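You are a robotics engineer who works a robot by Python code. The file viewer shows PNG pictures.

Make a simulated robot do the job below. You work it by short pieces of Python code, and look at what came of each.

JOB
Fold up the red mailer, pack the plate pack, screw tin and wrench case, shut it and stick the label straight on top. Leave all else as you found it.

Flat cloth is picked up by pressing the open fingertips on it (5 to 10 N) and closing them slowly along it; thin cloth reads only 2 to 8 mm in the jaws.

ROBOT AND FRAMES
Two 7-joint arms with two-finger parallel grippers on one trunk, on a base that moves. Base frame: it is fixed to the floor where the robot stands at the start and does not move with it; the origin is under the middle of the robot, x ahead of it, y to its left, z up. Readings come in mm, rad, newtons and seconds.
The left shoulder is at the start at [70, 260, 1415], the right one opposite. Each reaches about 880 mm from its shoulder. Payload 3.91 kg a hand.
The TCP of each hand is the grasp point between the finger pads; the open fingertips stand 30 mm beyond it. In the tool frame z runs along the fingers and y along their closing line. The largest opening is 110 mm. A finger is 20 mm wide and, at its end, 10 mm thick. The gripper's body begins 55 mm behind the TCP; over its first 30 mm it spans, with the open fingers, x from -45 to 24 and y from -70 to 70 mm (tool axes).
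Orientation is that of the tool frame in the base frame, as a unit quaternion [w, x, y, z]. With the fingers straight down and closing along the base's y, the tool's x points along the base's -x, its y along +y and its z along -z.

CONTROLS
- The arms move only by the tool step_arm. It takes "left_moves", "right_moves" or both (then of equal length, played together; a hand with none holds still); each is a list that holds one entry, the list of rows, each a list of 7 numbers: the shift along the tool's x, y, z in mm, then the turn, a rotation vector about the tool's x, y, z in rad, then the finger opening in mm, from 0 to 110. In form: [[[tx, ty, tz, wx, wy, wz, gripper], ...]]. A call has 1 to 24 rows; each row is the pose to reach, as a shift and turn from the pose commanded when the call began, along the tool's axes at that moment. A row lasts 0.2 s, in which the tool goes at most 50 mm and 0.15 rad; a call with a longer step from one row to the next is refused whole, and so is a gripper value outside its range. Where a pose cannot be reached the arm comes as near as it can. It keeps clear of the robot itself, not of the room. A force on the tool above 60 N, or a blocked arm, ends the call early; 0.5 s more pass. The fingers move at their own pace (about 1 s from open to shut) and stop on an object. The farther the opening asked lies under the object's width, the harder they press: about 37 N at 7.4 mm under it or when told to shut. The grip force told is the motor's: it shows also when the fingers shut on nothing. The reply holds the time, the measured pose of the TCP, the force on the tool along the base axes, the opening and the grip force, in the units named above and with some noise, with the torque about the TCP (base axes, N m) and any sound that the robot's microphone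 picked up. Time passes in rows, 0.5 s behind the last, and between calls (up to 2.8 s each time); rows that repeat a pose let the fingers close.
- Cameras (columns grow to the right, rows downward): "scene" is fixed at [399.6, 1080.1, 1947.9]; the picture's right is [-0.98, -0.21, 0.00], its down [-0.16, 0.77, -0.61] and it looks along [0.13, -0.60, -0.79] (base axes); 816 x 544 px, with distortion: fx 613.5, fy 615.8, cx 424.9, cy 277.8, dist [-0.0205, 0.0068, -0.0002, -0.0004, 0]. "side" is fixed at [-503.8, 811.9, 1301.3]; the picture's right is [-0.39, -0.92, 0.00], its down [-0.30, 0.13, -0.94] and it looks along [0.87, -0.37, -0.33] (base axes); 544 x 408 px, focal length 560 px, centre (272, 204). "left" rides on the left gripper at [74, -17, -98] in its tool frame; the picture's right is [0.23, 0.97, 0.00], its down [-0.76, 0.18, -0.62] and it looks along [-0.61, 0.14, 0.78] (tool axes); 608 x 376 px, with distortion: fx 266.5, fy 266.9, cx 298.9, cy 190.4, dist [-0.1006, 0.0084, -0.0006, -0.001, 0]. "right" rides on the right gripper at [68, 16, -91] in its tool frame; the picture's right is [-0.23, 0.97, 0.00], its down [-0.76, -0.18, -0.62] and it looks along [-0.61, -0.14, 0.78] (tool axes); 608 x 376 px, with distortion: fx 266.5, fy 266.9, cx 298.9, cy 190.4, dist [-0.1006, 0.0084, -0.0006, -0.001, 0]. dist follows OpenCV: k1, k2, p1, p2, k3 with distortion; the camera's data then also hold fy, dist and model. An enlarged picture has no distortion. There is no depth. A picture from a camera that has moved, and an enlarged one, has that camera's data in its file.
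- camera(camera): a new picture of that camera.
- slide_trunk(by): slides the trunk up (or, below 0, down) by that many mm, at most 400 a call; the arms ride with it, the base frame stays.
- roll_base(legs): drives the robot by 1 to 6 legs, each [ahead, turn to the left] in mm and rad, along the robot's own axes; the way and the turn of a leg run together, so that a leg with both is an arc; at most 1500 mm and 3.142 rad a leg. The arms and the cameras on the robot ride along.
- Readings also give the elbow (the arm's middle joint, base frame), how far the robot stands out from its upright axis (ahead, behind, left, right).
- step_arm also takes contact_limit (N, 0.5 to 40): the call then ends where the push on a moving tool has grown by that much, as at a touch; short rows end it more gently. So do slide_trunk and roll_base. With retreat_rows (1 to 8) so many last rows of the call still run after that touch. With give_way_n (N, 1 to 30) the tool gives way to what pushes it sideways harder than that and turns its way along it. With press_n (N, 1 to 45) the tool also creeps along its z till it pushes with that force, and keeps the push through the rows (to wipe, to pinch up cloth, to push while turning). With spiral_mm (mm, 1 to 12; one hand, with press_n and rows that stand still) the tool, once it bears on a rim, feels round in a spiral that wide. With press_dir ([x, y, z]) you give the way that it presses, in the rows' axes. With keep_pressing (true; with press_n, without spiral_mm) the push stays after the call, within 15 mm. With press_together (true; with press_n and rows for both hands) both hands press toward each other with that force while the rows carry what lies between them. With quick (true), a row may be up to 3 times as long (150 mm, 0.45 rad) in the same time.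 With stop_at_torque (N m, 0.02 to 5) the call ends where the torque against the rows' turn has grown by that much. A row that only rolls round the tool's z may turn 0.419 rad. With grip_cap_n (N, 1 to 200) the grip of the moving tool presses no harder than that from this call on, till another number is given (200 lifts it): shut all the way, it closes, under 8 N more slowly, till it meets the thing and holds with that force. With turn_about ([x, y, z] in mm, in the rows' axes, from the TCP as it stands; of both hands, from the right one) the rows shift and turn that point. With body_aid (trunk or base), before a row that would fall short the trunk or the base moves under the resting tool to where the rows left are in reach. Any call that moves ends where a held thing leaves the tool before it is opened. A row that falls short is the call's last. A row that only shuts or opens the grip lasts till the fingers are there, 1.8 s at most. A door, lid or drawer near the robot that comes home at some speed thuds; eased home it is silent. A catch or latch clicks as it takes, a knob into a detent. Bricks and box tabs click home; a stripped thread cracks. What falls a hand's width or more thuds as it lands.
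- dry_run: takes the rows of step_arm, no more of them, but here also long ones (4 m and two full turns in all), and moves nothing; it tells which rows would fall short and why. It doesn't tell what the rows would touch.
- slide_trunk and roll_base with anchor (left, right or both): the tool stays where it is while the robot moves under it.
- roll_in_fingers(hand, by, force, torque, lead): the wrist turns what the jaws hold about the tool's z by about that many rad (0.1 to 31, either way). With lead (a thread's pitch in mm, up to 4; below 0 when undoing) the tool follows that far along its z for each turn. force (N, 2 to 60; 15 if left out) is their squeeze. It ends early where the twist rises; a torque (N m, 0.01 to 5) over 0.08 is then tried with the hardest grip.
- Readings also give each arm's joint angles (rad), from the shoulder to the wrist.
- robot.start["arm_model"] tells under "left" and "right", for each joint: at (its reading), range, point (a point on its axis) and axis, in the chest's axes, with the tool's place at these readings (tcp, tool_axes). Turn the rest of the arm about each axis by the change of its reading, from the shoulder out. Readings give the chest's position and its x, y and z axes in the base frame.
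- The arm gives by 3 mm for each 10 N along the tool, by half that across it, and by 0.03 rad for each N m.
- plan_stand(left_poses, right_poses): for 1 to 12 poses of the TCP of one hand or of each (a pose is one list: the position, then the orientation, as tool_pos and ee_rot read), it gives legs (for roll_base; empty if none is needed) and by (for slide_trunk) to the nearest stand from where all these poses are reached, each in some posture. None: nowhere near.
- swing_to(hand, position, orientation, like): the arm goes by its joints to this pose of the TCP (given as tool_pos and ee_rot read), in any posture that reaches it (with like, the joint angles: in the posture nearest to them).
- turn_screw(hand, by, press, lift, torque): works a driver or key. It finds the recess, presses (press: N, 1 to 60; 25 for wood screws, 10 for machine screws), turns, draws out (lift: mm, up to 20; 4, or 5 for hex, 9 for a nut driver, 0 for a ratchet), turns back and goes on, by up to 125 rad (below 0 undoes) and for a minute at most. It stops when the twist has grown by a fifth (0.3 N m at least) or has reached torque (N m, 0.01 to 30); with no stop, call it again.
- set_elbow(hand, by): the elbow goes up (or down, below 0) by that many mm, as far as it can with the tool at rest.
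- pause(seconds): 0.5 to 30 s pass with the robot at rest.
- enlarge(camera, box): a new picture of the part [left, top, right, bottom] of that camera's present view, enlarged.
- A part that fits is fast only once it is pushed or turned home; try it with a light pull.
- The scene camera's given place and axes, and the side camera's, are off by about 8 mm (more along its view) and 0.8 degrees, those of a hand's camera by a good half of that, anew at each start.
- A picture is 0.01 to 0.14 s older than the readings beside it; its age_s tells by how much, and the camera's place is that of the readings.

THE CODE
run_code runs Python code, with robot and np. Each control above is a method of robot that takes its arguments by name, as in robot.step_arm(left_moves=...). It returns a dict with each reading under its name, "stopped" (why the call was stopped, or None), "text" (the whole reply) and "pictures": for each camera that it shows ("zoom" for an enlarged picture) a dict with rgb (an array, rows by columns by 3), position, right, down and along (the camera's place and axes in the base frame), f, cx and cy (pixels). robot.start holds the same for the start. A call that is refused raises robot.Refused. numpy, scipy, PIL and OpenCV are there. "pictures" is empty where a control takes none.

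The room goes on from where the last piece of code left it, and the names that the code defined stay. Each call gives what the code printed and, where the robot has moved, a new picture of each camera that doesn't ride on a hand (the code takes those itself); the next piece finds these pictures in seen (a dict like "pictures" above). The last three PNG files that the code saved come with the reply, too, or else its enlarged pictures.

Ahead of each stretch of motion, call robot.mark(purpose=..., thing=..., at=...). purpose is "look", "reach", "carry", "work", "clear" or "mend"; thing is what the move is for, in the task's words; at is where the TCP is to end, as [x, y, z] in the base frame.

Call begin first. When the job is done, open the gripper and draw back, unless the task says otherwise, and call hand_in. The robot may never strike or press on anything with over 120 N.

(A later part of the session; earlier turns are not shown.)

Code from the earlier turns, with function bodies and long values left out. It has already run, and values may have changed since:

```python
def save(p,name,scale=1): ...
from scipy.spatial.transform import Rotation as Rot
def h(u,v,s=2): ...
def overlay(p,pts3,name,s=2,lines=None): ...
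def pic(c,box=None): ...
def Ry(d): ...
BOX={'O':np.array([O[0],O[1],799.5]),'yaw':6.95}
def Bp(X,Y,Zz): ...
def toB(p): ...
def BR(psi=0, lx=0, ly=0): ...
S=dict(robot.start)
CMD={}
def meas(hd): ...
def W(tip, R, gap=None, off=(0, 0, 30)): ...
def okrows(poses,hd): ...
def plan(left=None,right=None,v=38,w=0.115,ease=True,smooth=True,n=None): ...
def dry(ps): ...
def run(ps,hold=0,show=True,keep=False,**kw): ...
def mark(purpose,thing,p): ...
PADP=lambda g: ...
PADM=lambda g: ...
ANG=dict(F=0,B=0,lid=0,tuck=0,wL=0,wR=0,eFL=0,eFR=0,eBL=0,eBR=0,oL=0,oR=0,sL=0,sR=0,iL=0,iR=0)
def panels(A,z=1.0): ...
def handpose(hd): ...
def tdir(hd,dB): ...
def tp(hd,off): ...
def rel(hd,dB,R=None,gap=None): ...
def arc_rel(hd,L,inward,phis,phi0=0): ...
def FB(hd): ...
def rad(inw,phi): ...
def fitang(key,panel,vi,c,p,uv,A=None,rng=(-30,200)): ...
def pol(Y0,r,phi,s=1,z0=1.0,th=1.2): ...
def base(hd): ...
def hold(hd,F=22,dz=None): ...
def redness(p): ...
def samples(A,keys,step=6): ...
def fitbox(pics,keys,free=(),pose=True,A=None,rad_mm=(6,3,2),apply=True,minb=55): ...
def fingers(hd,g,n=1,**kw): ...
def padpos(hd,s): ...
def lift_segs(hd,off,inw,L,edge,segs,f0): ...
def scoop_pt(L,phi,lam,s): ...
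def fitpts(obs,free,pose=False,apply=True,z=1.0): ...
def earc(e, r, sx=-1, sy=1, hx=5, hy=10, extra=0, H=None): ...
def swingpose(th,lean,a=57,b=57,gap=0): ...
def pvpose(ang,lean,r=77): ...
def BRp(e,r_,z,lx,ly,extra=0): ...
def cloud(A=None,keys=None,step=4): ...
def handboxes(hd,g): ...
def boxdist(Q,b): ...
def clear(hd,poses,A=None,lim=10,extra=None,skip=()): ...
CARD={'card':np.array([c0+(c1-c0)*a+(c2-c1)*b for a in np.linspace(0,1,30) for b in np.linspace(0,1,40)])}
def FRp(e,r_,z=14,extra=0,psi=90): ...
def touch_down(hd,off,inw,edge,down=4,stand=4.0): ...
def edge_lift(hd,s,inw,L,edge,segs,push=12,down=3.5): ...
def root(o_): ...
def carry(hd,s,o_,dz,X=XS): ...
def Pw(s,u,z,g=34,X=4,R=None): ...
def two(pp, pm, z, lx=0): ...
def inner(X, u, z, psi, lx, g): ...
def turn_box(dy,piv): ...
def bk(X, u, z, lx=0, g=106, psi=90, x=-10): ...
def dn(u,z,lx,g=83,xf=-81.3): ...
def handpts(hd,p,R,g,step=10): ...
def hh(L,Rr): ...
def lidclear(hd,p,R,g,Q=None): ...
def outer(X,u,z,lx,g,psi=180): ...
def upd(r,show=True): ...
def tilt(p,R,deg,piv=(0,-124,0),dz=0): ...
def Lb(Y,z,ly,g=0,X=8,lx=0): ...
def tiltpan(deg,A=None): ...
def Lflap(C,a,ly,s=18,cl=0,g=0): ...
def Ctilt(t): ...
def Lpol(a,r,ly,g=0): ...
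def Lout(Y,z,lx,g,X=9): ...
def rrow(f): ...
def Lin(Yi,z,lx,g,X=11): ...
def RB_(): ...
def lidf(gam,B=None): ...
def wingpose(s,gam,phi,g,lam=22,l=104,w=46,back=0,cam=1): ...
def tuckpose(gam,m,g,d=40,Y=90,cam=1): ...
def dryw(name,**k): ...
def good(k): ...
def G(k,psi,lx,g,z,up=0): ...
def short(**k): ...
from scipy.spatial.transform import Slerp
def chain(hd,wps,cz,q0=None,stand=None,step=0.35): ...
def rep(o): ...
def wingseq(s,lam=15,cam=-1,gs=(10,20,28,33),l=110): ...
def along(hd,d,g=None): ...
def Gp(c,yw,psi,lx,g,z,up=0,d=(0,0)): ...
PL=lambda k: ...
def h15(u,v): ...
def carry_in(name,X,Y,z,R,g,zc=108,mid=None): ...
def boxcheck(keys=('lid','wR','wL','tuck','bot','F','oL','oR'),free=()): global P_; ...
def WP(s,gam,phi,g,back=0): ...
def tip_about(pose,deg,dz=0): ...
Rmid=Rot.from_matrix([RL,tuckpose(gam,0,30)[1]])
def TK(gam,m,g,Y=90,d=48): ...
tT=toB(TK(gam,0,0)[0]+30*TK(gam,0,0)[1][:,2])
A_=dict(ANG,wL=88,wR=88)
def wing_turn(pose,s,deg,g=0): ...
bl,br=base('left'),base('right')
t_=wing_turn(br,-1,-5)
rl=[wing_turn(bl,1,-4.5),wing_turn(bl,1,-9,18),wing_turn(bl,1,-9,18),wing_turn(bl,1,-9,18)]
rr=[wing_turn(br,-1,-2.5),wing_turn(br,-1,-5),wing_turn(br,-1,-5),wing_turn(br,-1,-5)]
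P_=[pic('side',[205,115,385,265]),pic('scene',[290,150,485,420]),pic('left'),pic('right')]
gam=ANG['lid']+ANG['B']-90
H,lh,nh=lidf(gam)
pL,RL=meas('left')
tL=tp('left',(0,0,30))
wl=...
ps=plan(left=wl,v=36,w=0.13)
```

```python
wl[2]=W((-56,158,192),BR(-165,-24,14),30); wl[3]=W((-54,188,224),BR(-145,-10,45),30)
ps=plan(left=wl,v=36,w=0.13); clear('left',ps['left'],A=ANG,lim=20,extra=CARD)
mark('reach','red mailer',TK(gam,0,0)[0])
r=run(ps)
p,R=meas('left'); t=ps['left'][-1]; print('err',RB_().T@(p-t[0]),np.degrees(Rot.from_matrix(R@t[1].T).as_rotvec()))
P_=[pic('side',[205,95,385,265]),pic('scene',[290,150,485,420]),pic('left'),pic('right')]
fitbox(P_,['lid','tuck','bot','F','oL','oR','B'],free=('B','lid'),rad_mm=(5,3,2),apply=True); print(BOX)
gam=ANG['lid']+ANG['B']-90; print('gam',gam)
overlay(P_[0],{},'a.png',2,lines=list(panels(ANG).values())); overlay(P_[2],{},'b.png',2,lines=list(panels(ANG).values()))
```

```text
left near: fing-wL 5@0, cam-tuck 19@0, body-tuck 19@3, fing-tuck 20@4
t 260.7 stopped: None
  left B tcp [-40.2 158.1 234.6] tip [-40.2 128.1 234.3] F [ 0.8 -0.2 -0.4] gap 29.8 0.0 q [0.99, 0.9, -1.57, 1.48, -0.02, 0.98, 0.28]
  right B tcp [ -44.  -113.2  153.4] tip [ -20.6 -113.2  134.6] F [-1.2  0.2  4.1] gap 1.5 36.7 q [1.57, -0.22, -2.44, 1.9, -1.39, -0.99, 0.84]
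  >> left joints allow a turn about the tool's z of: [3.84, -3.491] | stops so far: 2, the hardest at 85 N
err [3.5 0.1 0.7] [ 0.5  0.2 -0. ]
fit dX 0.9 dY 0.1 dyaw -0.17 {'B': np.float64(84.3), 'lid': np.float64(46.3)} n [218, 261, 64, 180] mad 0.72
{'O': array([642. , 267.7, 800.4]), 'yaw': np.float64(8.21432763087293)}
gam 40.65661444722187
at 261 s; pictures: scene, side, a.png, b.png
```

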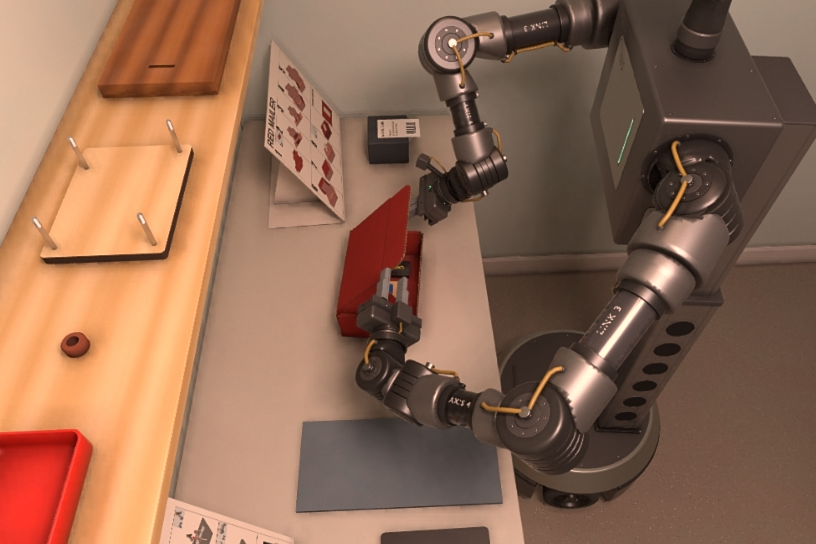

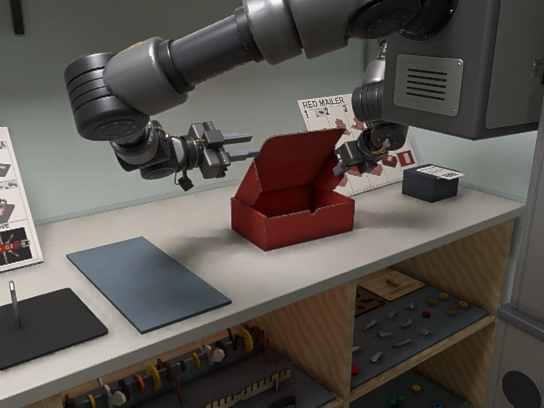

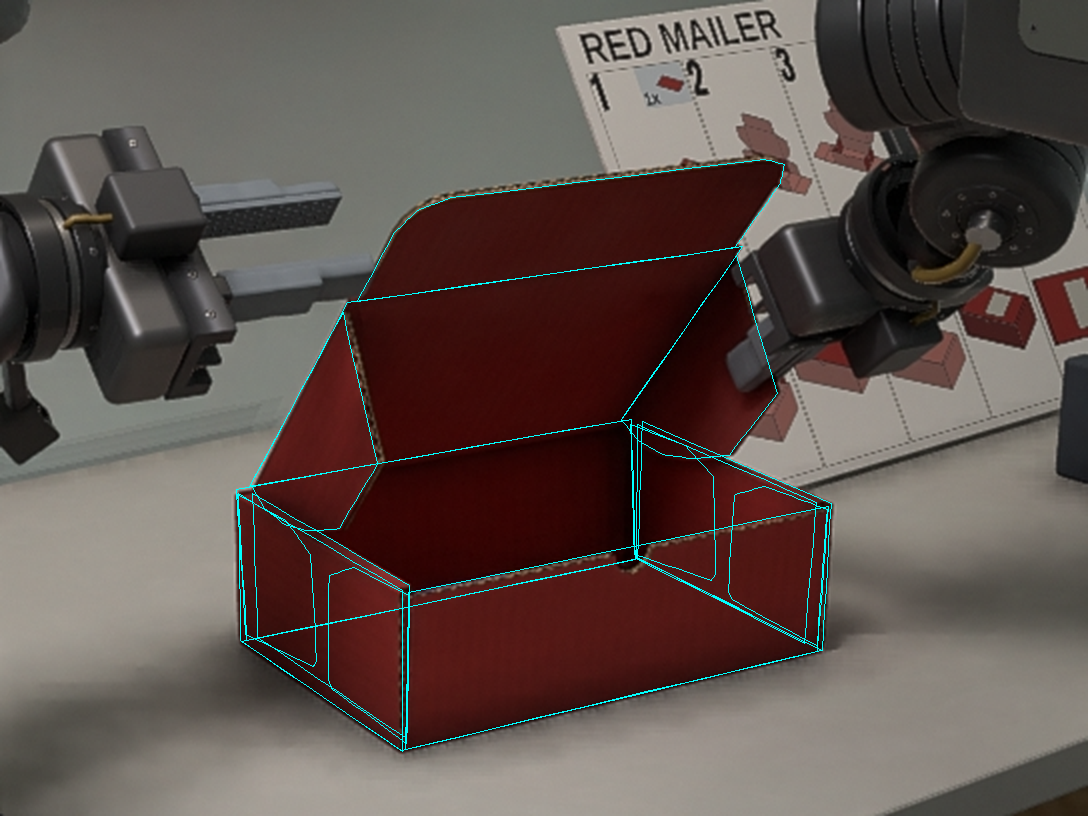

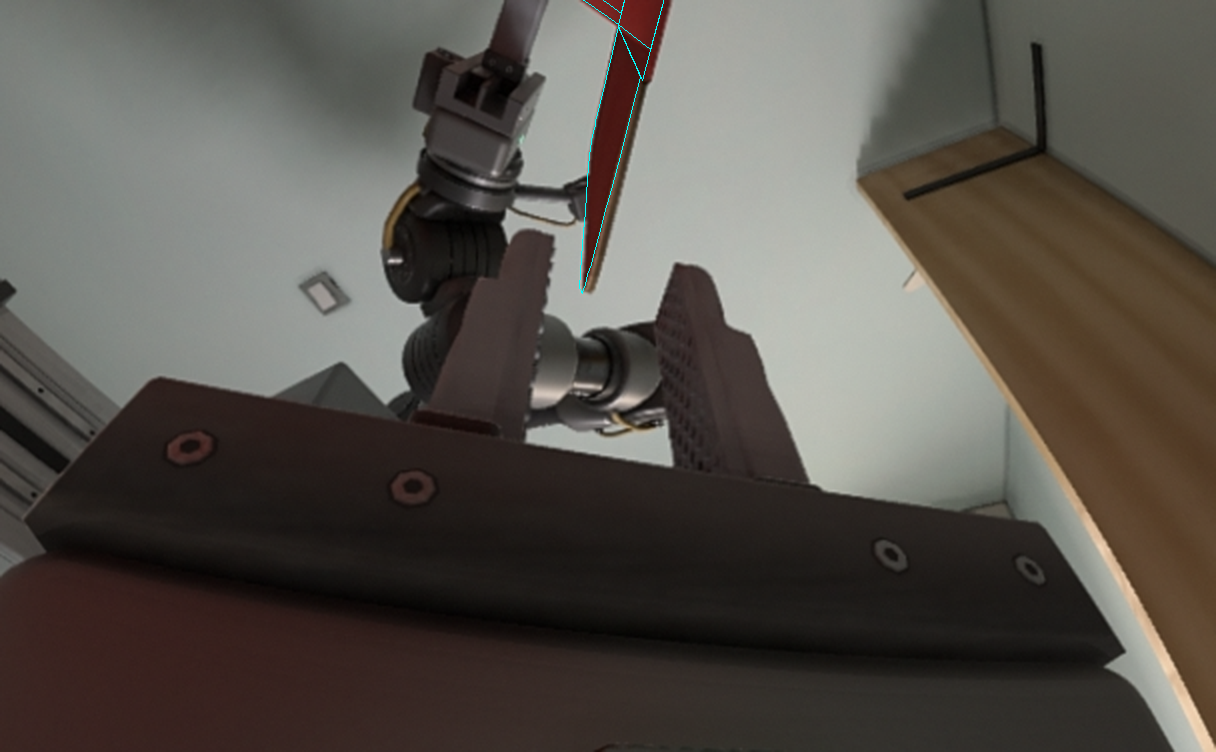

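```python
ps=plan(left=[TK(gam,0,30,112),TK(gam,0,20,89)],v=12)
r=run(ps)
p,R=meas('left'); t=ps['left'][-1]; print('err',RB_().T@(p-t[0]),'tool',R.T@(p-t[0]),np.degrees(Rot.from_matrix(R@t[1].T).as_rotvec()))
pl_=pic('left',[220,30,400,200]); overlay(pl_,{'tip':p+30*R[:,2]},'a.png',2,lines=[panels(ANG)['tuck'],panels(ANG)['wL']])
```

```text
t 261.8 stopped: None
  left B tcp [-44.2 118.3 234.4] tip [-44.2  88.3 234.6] F [-0.1  0.1 -0.1] gap 19.7 0.1 q [0.97, 0.85, -1.55, 1.53, -0.01, 0.89, 0.26]
  right B tcp [ -44.6 -113.5  153.4] tip [ -21.2 -113.4  134.6] F [-1.   0.8  3.6] gap 1.5 37.2 q [1.57, -0.23, -2.44, 1.9, -1.39, -0.99, 0.84]
  >> left joints allow a turn about the tool's z of: [3.84, -3.316] | stops so far: 2, the hardest at 85 N
err [ 0.6 -0.7  1.5] tool [-0.8  1.4  0.7] [-0.4  0.1  0.2]
at 262 s; pictures: scene, side, a.png
```

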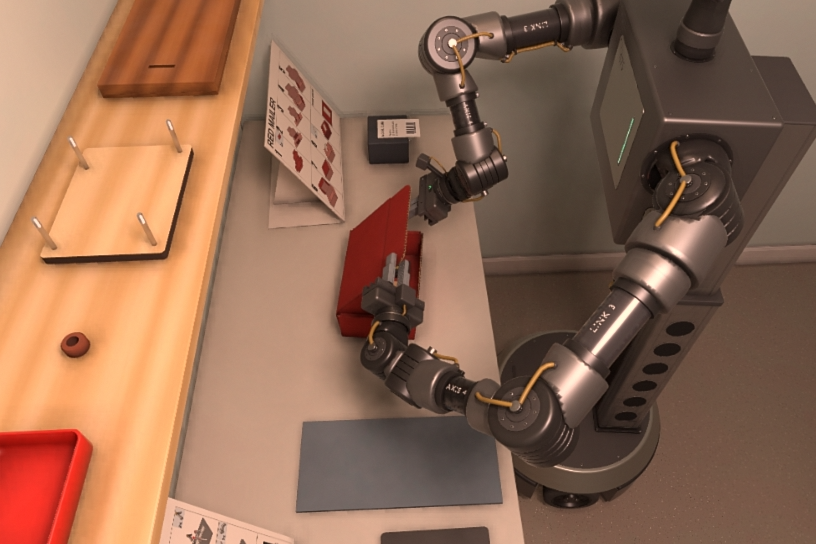

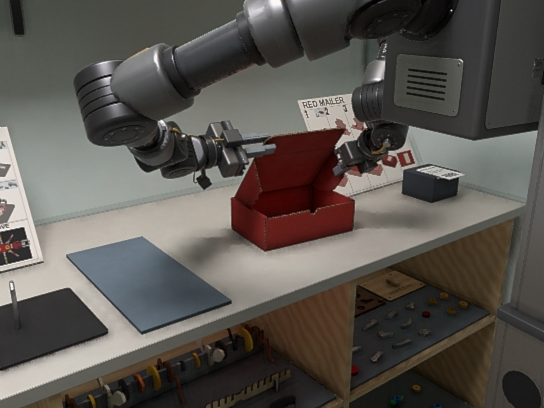

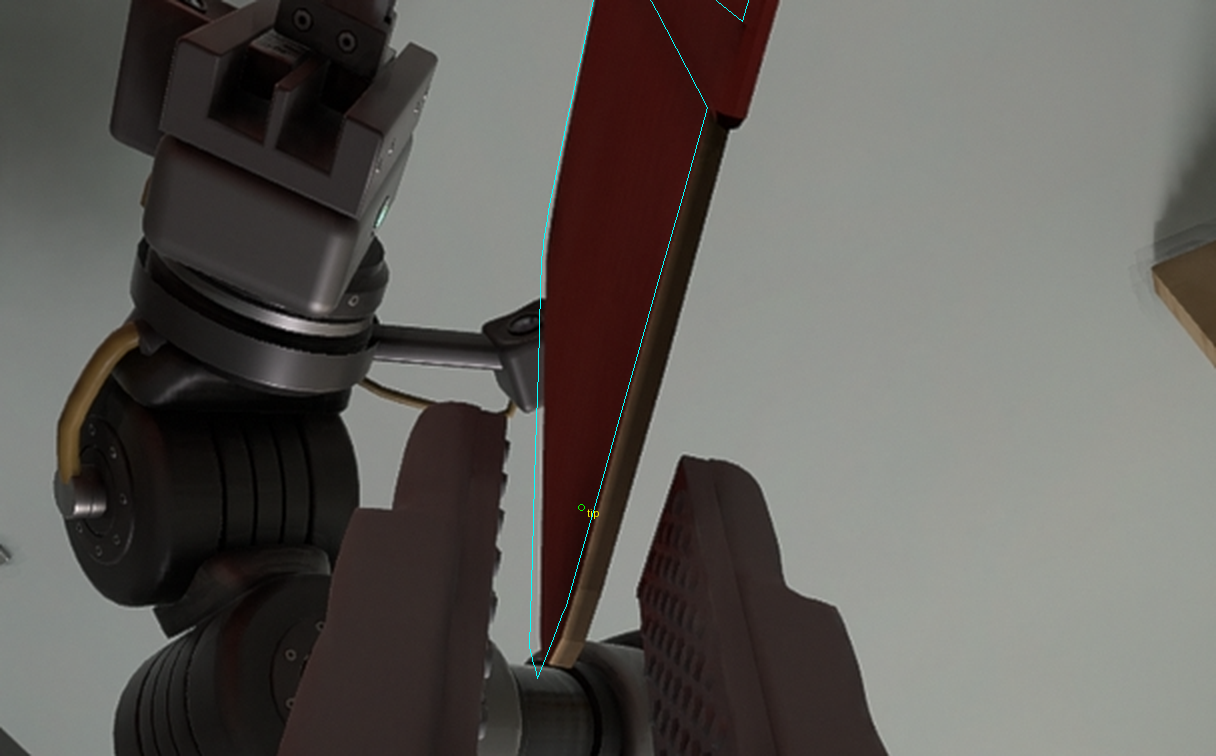

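```python
mark('work','red mailer',TK(gam,26,0)[0])
fingers('left',0); print(S['left_finger_gap'],FB('left'),FB('right'))
CMD['left']=(TK(gam,0,0,89)[0],meas('left')[1])
rows=[TK(gam,m,0,89) for m in(3,9,16,22,27)]
r=run({'left':rows},keep=True)
print('tq',RB_().T@np.array(S['left_ft_torque']))
ANG.update(tuck=26)
P_=[pic('side',[205,95,385,265]),pic('scene',[290,150,485,420]),pic('left'),pic('right')]
fitbox(P_,['lid','tuck','bot','F','oL','oR','B'],free=('B','lid','tuck'),rad_mm=(5,3,2),apply=True); print(BOX)
overlay(P_[0],{},'a.png',2,lines=list(panels(ANG).values())); overlay(P_[2],{},'b.png',2,lines=list(panels(ANG).values()))
pR,RR=meas('right'); tR=tp('right',(0,0,30)); ax=RB_().T@RR[:,2]
wr=[W(tR-12*ax+4*nh,RR,18),W(tR-27*ax+8*nh+[0,-4,0],BR(180,-50,-2),18),W(tR-36*ax+8*nh+[0,-50,8],BR(182,-40,-8),18),W((-50,-215,190),BR(185,-20,-10),0)]
ps=plan(right=wr,v=24,w=0.12); print(len(ps['right'])); dry(ps); clear('right',ps['right'],A=ANG,lim=20,extra=CARD)
```

```text
1.6 [0.7 0.1 1.1] [-1.5  0.6  3.2]
t 264.1 stopped: None
  left B tcp [-58.4 117.8 216.1] tip [-58.4  87.8 216.1] F [-1.2 -0.8  5.1] gap 1.6 37.0 q [0.98, 0.85, -1.66, 1.53, 0.09, 0.89, -0.2]
  right B tcp [ -45.4 -114.6  152.7] tip [ -21.9 -114.5  134. ] F [ 0.2  1.3 -0.2] gap 1.5 37.2 q [1.57, -0.23, -2.44, 1.9, -1.39, -1.0, 0.84]
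  >> left joints allow a turn about the tool's z of: [3.316, -3.84] | stops so far: 2, the hardest at 85 N
tq [0.2 0.1 0.1]
fit dX 0.2 dY 0.9 dyaw 0.19 {'B': np.float64(84.9), 'lid': np.float64(43.5), 'tuck': np.float64(34.8)} n [202, 222, 50, 182] mad 0.69
{'O': array([642.1, 268.7, 800.4]), 'yaw': np.float64(8.406428088847383)}
7
dry(7 rows): every row is in reach
right near: fing-wR 8@0, body-tuck 15@0
at 264 s; pictures: scene, side, a.png, b.png
```

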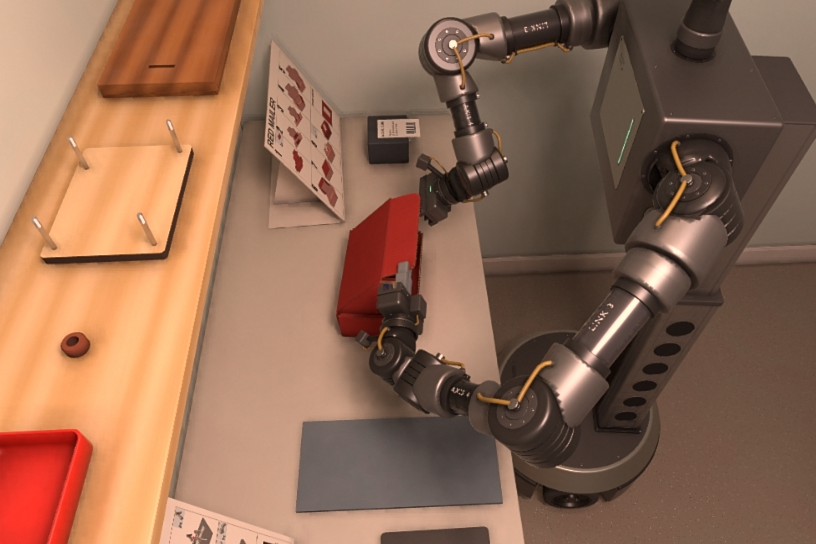

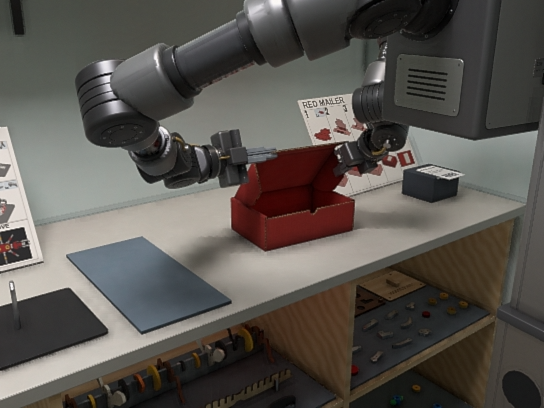

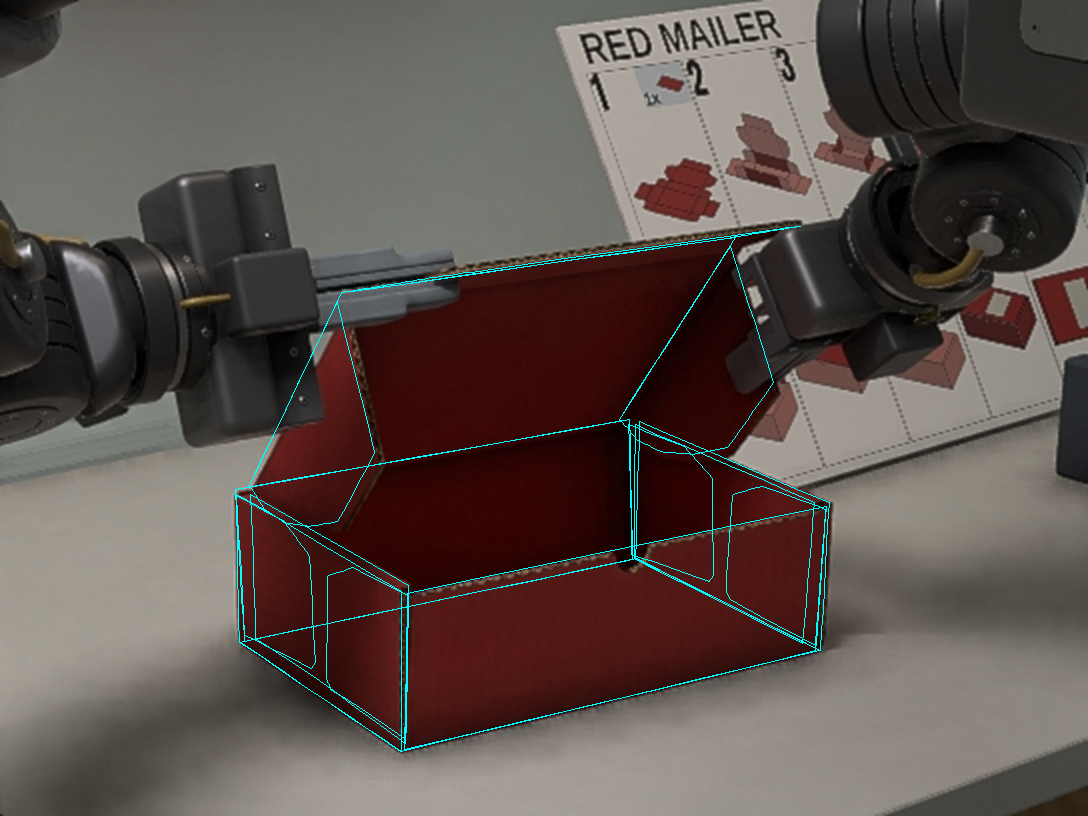

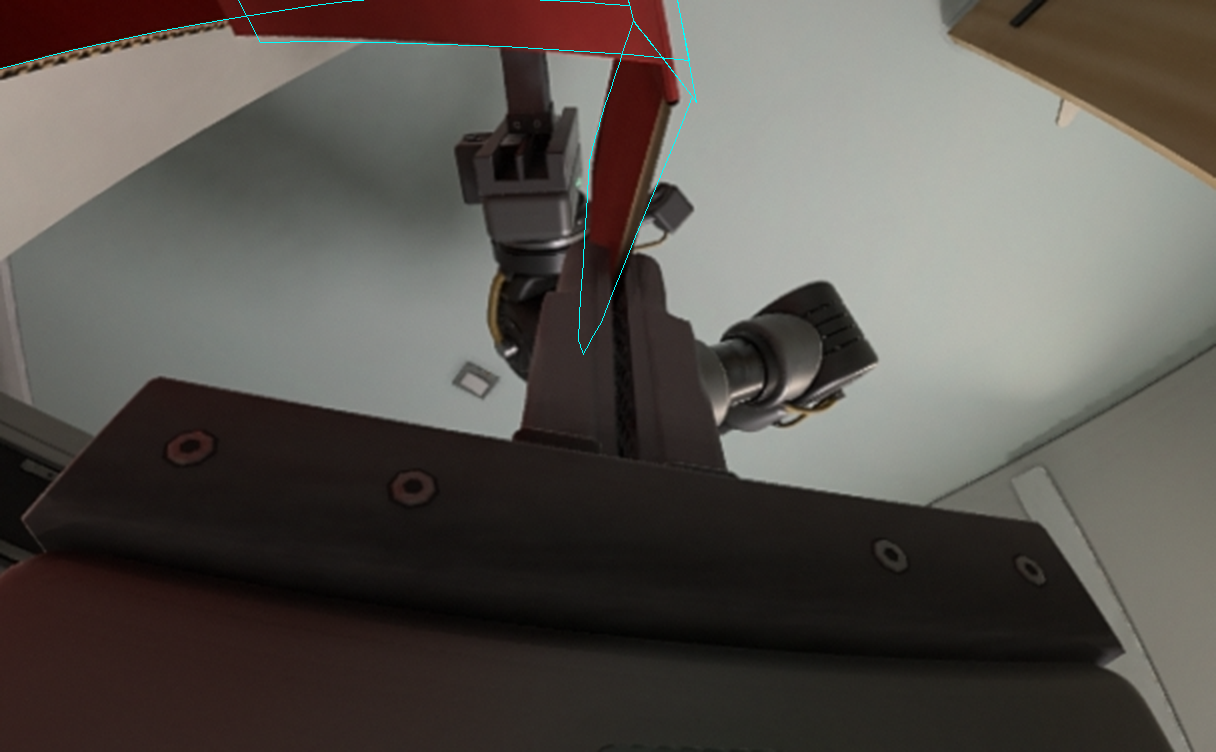

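```python
BOX['O']=np.array([642.0,267.7,800.4]); BOX['yaw']=8.21432763087293; ANG.update(B=84.3,lid=46.4,tuck=26)
mark('clear','red mailer',ps['right'][-1][0])
fingers('right',18); CMD.pop('right',None)
ps=plan(right=wr,v=24,w=0.12)
r=run(ps,keep=True,show=False); print(r['stopped'],FB('left'))
# left: fold and lower; hand path biased 2 mm to the back so that the back wall stays on its stop
def TKb(gam_,m,b=0):
    w_=TK(gam_,m,0,89); return (w_[0]+RB_()@np.array([b,0,0]),w_[1],0)
fs=np.linspace(0,1,15)[1:]; fs=(fs+ (1-np.cos(np.pi*fs))/2)/2
rl=[TKb(gam+(57-gam)*f,27+(100-27)*f,2*f) for f in fs]
def RP(gam_,up,l=122,Y=-20,lx=-10):
    H,lh,nh=lidf(gam_); return W(H+l*lh-(1+up)*nh+[0,Y,0],BR(180,lx),0)
rr=plan(right=[W((-20,-170,235),BR(182,-14,-6),0),W((0,-70,215),BR(180,-12,-2),0),RP(57,22)],n=len(rl))['right']
print(okrows(rl,'left'),len(rl),len(rr)); dry({'left':rl,'right':rr})
As=[dict(ANG,lid=gam+(57-gam)*f+90-ANG['B'],tuck=27+73*f) for f in fs]
clear('right',rr,A=lambda i:As[i],lim=25,extra=CARD); clear('left',rl,A=lambda i:As[i],lim=12,skip=(('fing','tuck'),))
```

```text
None [-0.5 -1.   0. ]
True 14 14
dry(14 rows): every row is in reach
right near: fing-lid 16@13
left near: fing-wL 1@13
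at 268 s; pictures: scene, side
```

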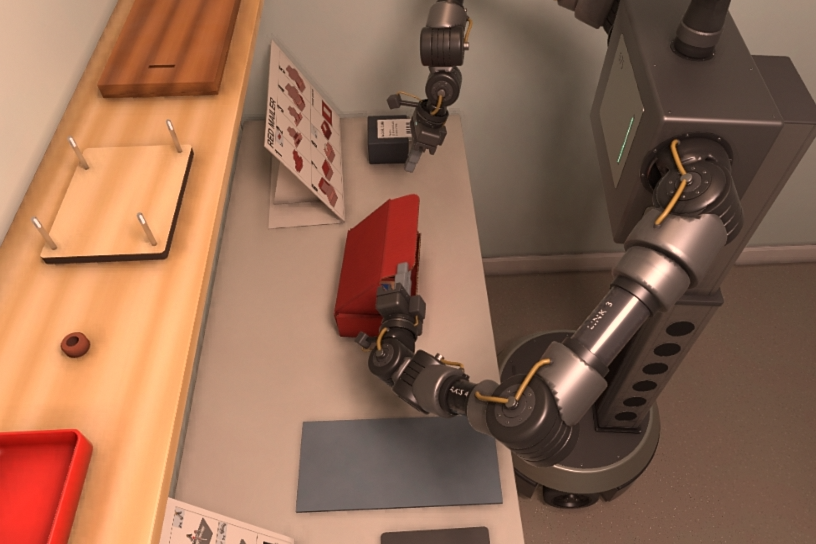

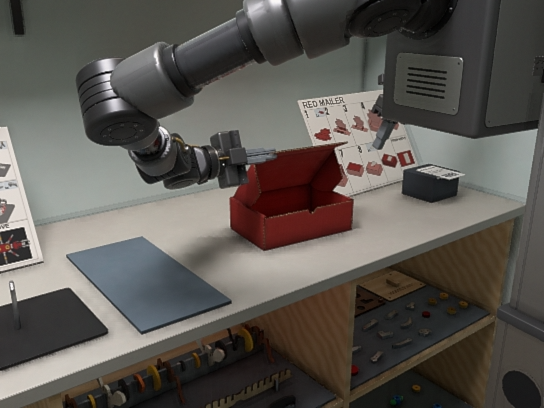

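```python
P_=[pic('side',[205,95,385,265]),pic('scene',[290,150,485,420]),pic('left'),pic('right')]
fitbox(P_,['bot','F','oL','oR'],free=('F',),rad_mm=(8,5,3,2),apply=True)
fitbox(P_,['lid','wR','B'],free=('B','lid'),pose=False,rad_mm=(6,3,2),apply=True); print(BOX)
def lid_from_hand():
    p,R=meas('left'); th=-(RB_().T@R[:,0]); tip=toB(p+30*R[:,2]); Ht=tip-47.2*th; H,_,_=lidf(0)
    v=Ht-H; g_=np.degrees(np.arctan2(-v[0],v[2])); m_=np.degrees(np.arctan2(-th[0],th[2]))-g_
    print('by hand: gam %.1f m %.1f lid length %.1f tipY %.1f'%(g_,m_,np.hypot(v[0],v[2]),tip[1]),'axis',(RB_().T@R[:,2]).round(3)); return g_,m_
g_,m_=lid_from_hand(); ANG['tuck']=m_
overlay(P_[0],{},'a.png',2,lines=list(panels(ANG).values())); overlay(P_[1],{},'b.png',1,lines=list(panels(ANG).values()))
```

```text
fit dX 5.1 dY 1.2 dyaw -0.07 {'F': np.float64(87.8)} n [128, 103, 13, 59] mad 0.60
fit dX 0.0 dY 0.0 dyaw 0.00 {'B': np.float64(85.2), 'lid': np.float64(46.6)} n [40, 131, 5, 96] mad 0.70
{'O': array([646.8, 269.6, 800.4]), 'yaw': np.float64(8.142420305670733)}
by hand: gam 41.8 m 25.4 lid length 156.6 tipY 88.7 axis [-0. -1. -0.]
at 268 s; pictures: a.png, b.png
```

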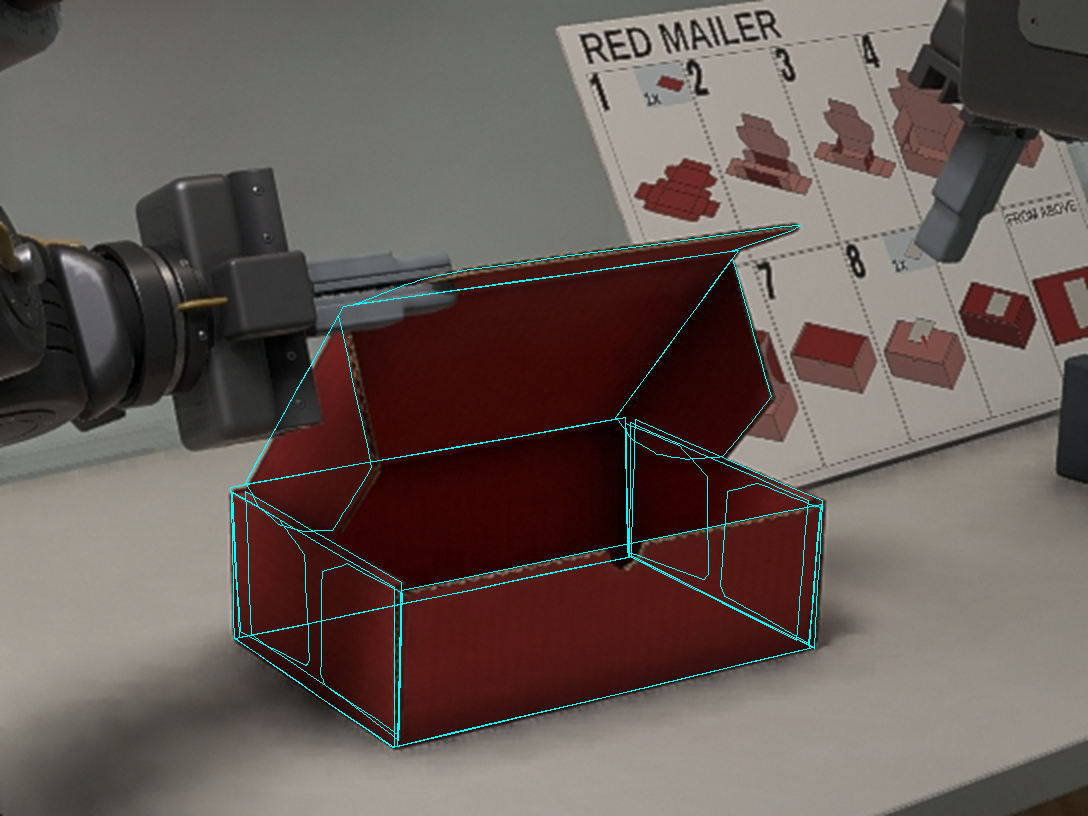

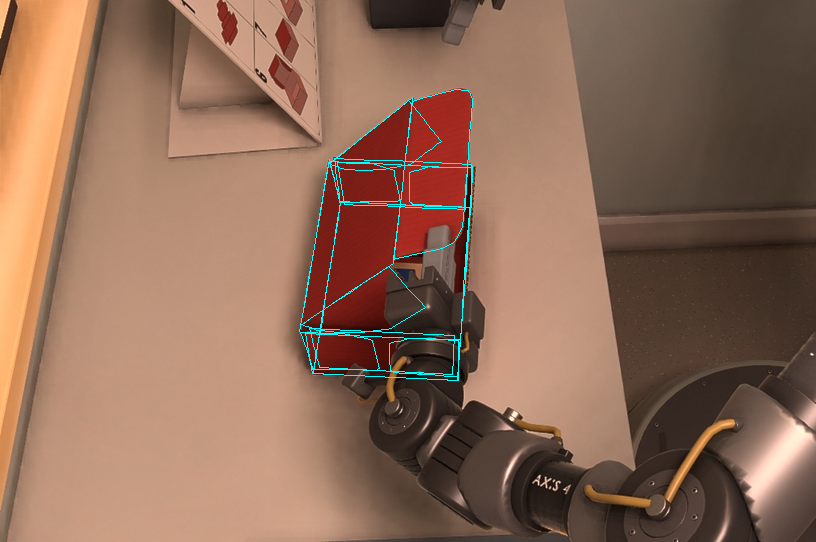

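```python
import inspect
p1=pic('side',[205,95,385,265]); save(p1,'a.png',1)
p2=pic('scene',[290,150,485,420]); save(p2,'b.png',1)
p3=pic('left'); save(p3,'c.png',2)
```

```text
at 268 s; pictures: a.png, b.png, c.png
```

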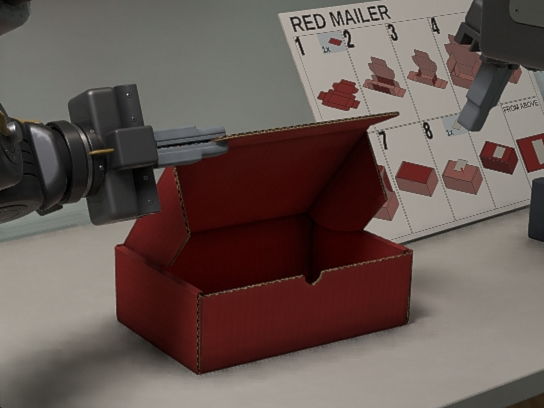

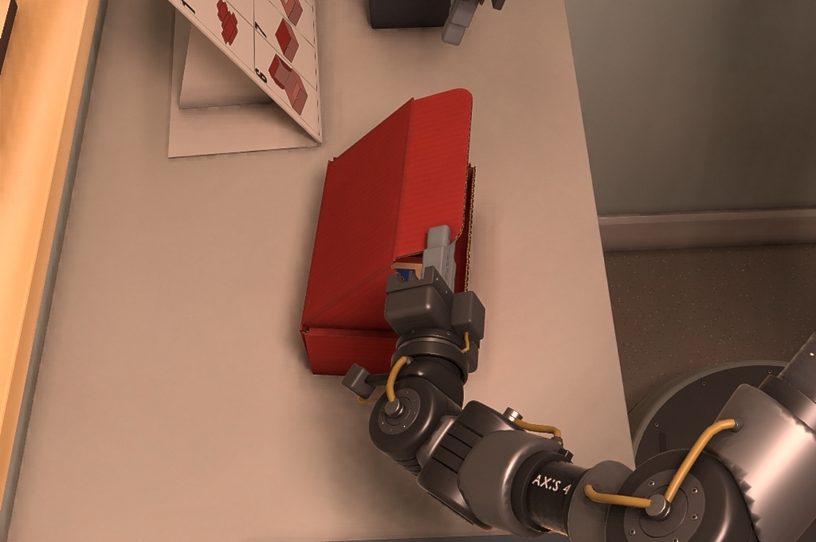

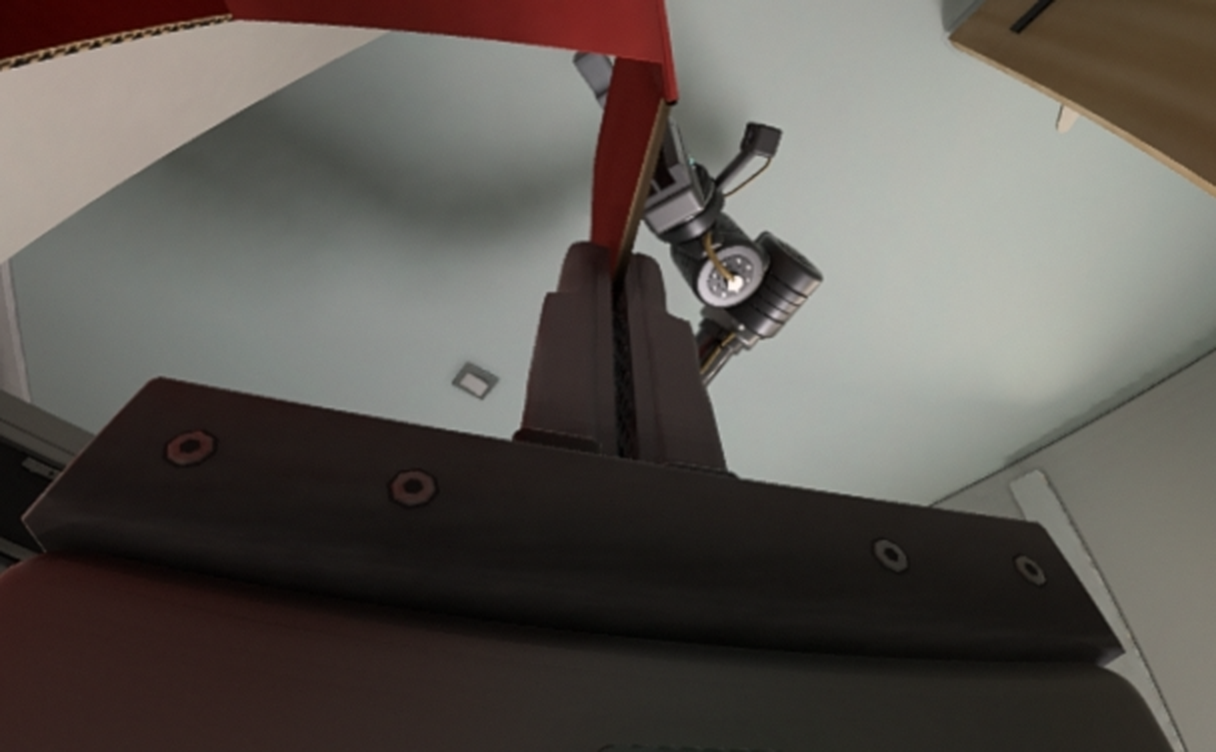

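```python
p1=pic('side',[320,100,420,190]); save(p1,'a.png',2)
p2=pic('side'); save(p2,'b.png',2)
p3=pic('scene'); save(p3,'c.png',1.5)
g0,m0=lid_from_hand()
print(S['left_force'],S['right_force'])
```

```text
by hand: gam 41.8 m 25.4 lid length 156.6 tipY 88.7 axis [-0. -1. -0.]
[-0.3, -1.1, 0.0] [-0.9, -0.5, 0.4]
at 268 s; pictures: a.png, b.png, c.png
```

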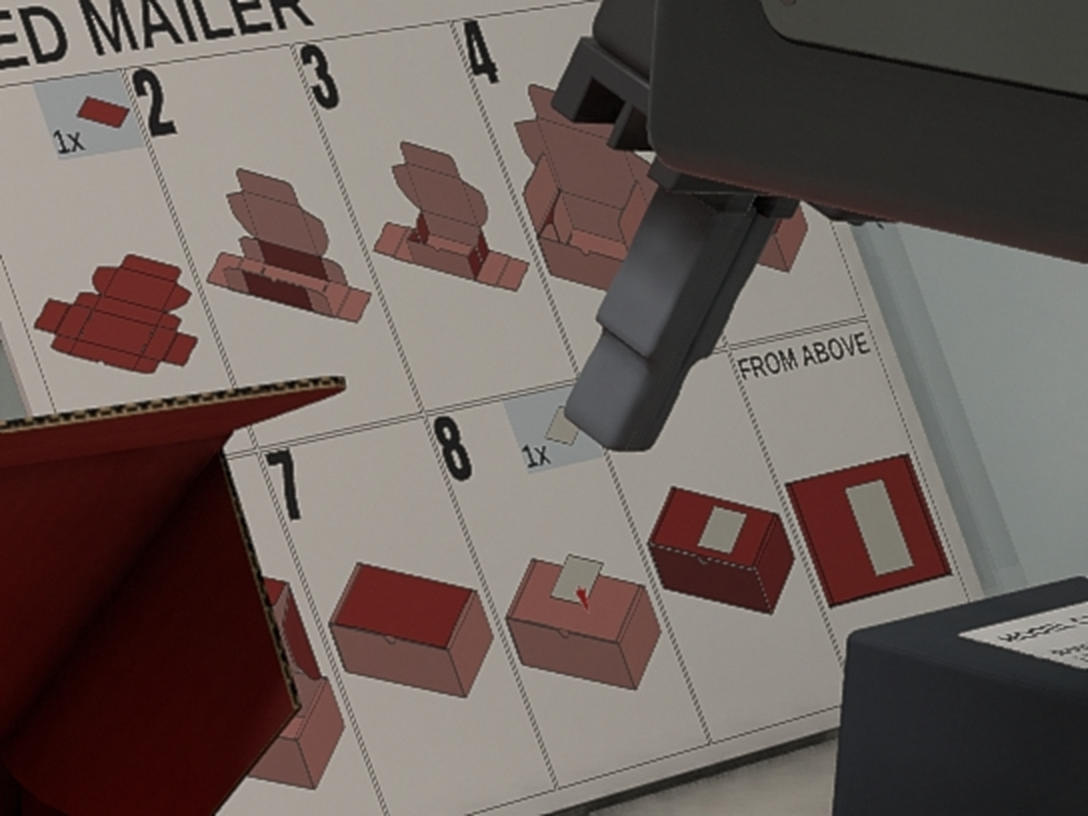

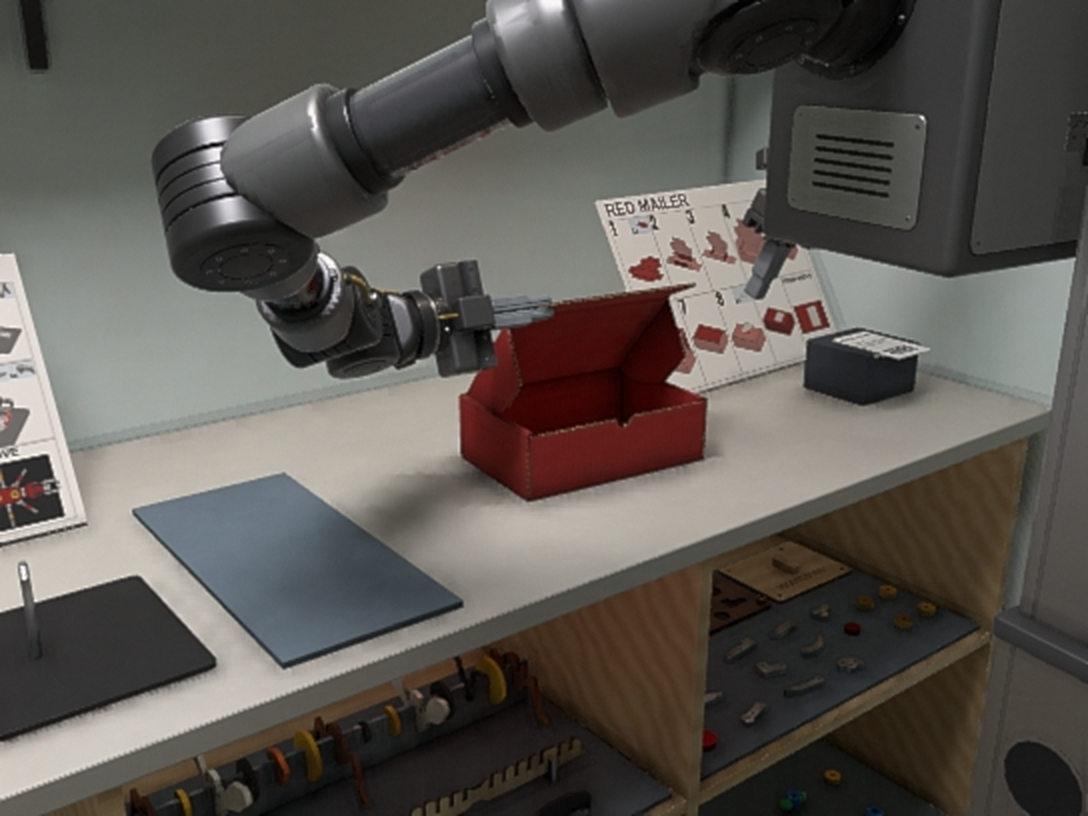

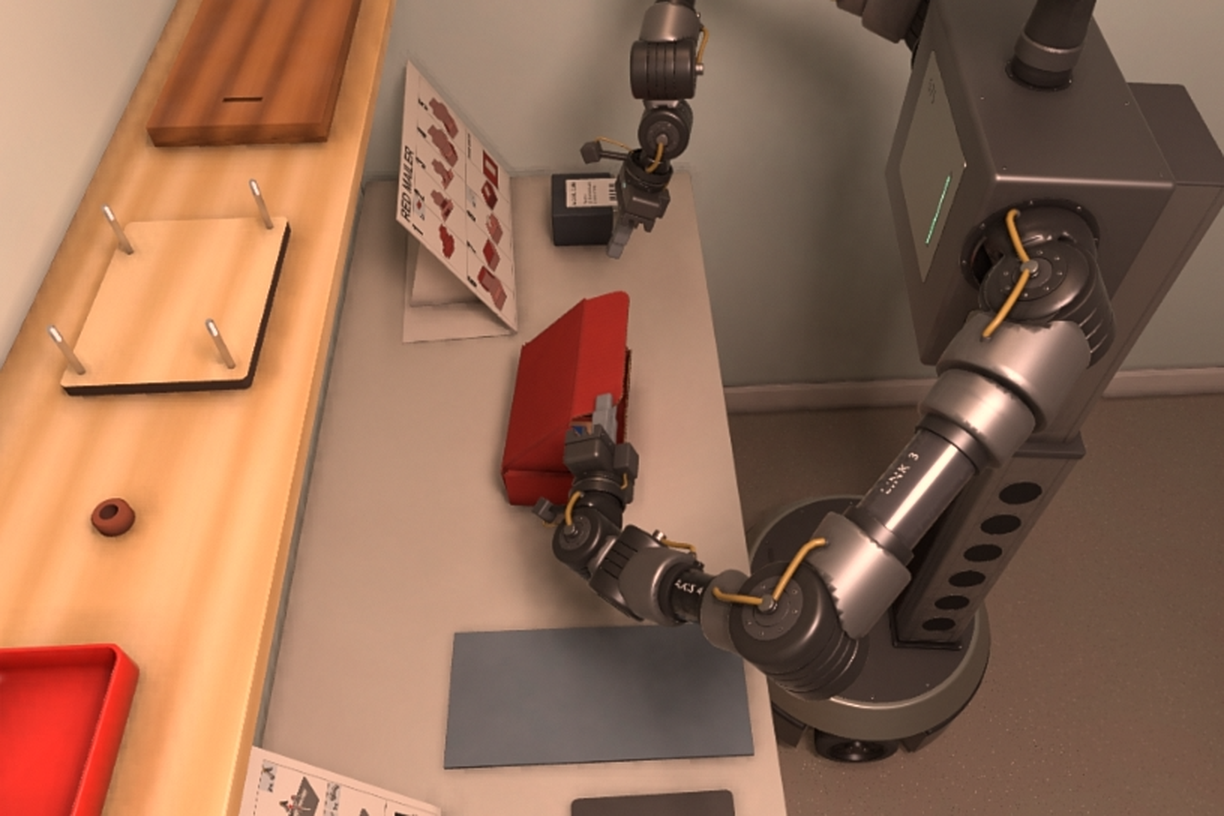

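```python
p0,R0l=base('left')
w0=TK(g0,m0,0,88.7,47.2)
print('offset now (box)',(RB_().T@(p0-w0[0])).round(1), np.degrees(Rot.from_matrix(R0l@w0[1].T).as_rotvec()).round(2))
pm,Rm=meas('left'); print('meas-cmd',(RB_().T@(pm-p0)).round(1))
off0=p0-w0[0]
n=14
def sm(t): return t*t*(3-2*t)
Lrows=[];AA=[]
for i in range(1,n+1):
    f=sm(i/n)*0.6+0.4*i/n
    g_=g0+(57-g0)*f**1.5; m_=m0+(100-m0)*f
    w_=TK(g_,m_,0,88.7,47.2)
    Lrows.append((w_[0]+off0*(1-f)+RB_()@np.array([1.0*f,0,0]),w_[1],0))
    A=dict(ANG); A['lid']=g_+90-A['B']; A['tuck']=m_; AA.append(A)
Rrows=plan(right=[W((-20,-170,235),BR(182,-14,-6),0),W((0,-70,215),BR(180,-12,-2),0),RP(57,22)],n=n)['right']
print(len(Rrows),okrows(Lrows,'left'))
clear('left',Lrows,A=lambda i:AA[i],lim=12,extra=CARD)
clear('right',Rrows,A=lambda i:AA[min(i,n-1)],lim=25,extra=CARD)
print([round(hh(a,b)[0]) for a,b in zip(Lrows,Rrows)])
dry({'left':Lrows,'right':Rrows})
for A in AA[-4:]:
    P=panels(A)['tuck']; print(np.round(toB(P[3]),1))
```

```text
offset now (box) [-2.6 -1.   1.9] [ 0.1 -0.5  0.1]
meas-cmd [0.9 0.9 0.1]
14 False
left near: fing-tuck -1@4, fing-wL 2@13
right near: fing-lid 16@13
[264, 260, 254, 248, 237, 223, 207, 192, 176, 163, 149, 134, 121, 111]
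dry(14 rows): every row is in reach
[-82.7 -87.  114.5]
[-78.4 -87.  106.9]
[-74.6 -87.  101.1]
[-71.7 -87.   97.3]
at 268 s; pictures: scene, side
```

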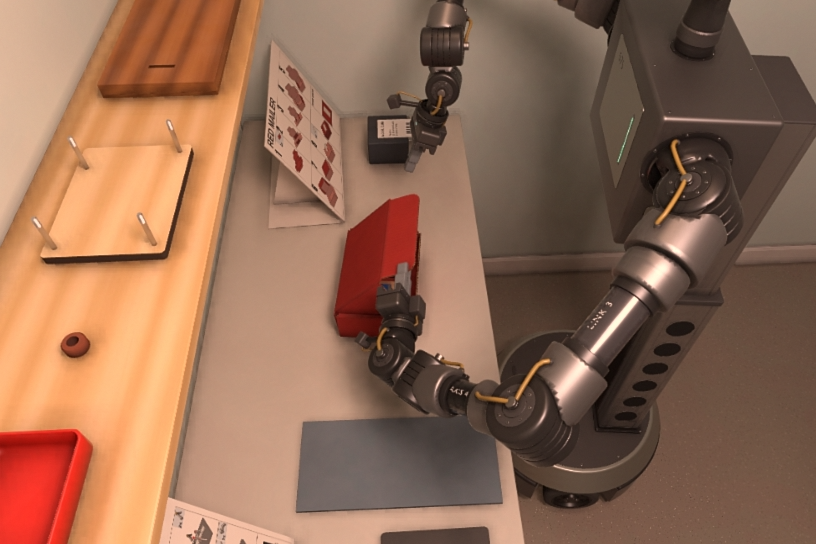

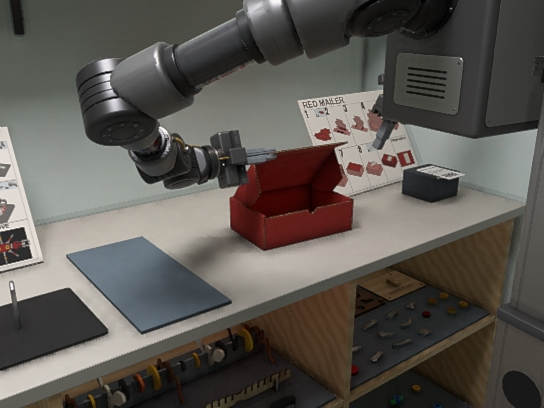

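```python
p3=pic('right'); save(p3,'c.png',2)
p2=pic('scene',[350,230,440,320]); save(p2,'b.png',1)
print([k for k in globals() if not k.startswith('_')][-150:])
```

```text
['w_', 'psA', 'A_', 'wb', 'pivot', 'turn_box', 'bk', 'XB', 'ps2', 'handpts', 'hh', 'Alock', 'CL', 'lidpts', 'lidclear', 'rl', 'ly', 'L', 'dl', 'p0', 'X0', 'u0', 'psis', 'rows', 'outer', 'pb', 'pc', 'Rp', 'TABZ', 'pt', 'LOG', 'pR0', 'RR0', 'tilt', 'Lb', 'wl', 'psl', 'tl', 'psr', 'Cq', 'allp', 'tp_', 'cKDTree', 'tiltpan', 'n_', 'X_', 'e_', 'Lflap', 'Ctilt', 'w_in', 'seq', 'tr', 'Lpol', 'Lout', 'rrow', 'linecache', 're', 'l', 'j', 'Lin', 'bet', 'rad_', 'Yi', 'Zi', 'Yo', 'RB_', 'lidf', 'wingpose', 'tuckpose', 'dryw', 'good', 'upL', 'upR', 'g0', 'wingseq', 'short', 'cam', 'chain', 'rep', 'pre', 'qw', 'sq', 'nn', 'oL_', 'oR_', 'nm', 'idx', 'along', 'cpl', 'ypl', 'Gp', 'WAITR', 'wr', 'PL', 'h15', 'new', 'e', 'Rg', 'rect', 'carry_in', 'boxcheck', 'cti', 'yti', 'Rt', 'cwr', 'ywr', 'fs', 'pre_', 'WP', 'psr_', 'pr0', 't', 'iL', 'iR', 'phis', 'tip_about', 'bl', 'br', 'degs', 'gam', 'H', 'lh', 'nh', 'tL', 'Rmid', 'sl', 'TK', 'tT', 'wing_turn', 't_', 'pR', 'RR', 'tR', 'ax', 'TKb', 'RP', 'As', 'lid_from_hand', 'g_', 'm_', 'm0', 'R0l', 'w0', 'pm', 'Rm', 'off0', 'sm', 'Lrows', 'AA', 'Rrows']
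at 268 s; pictures: c.png, b.png
```

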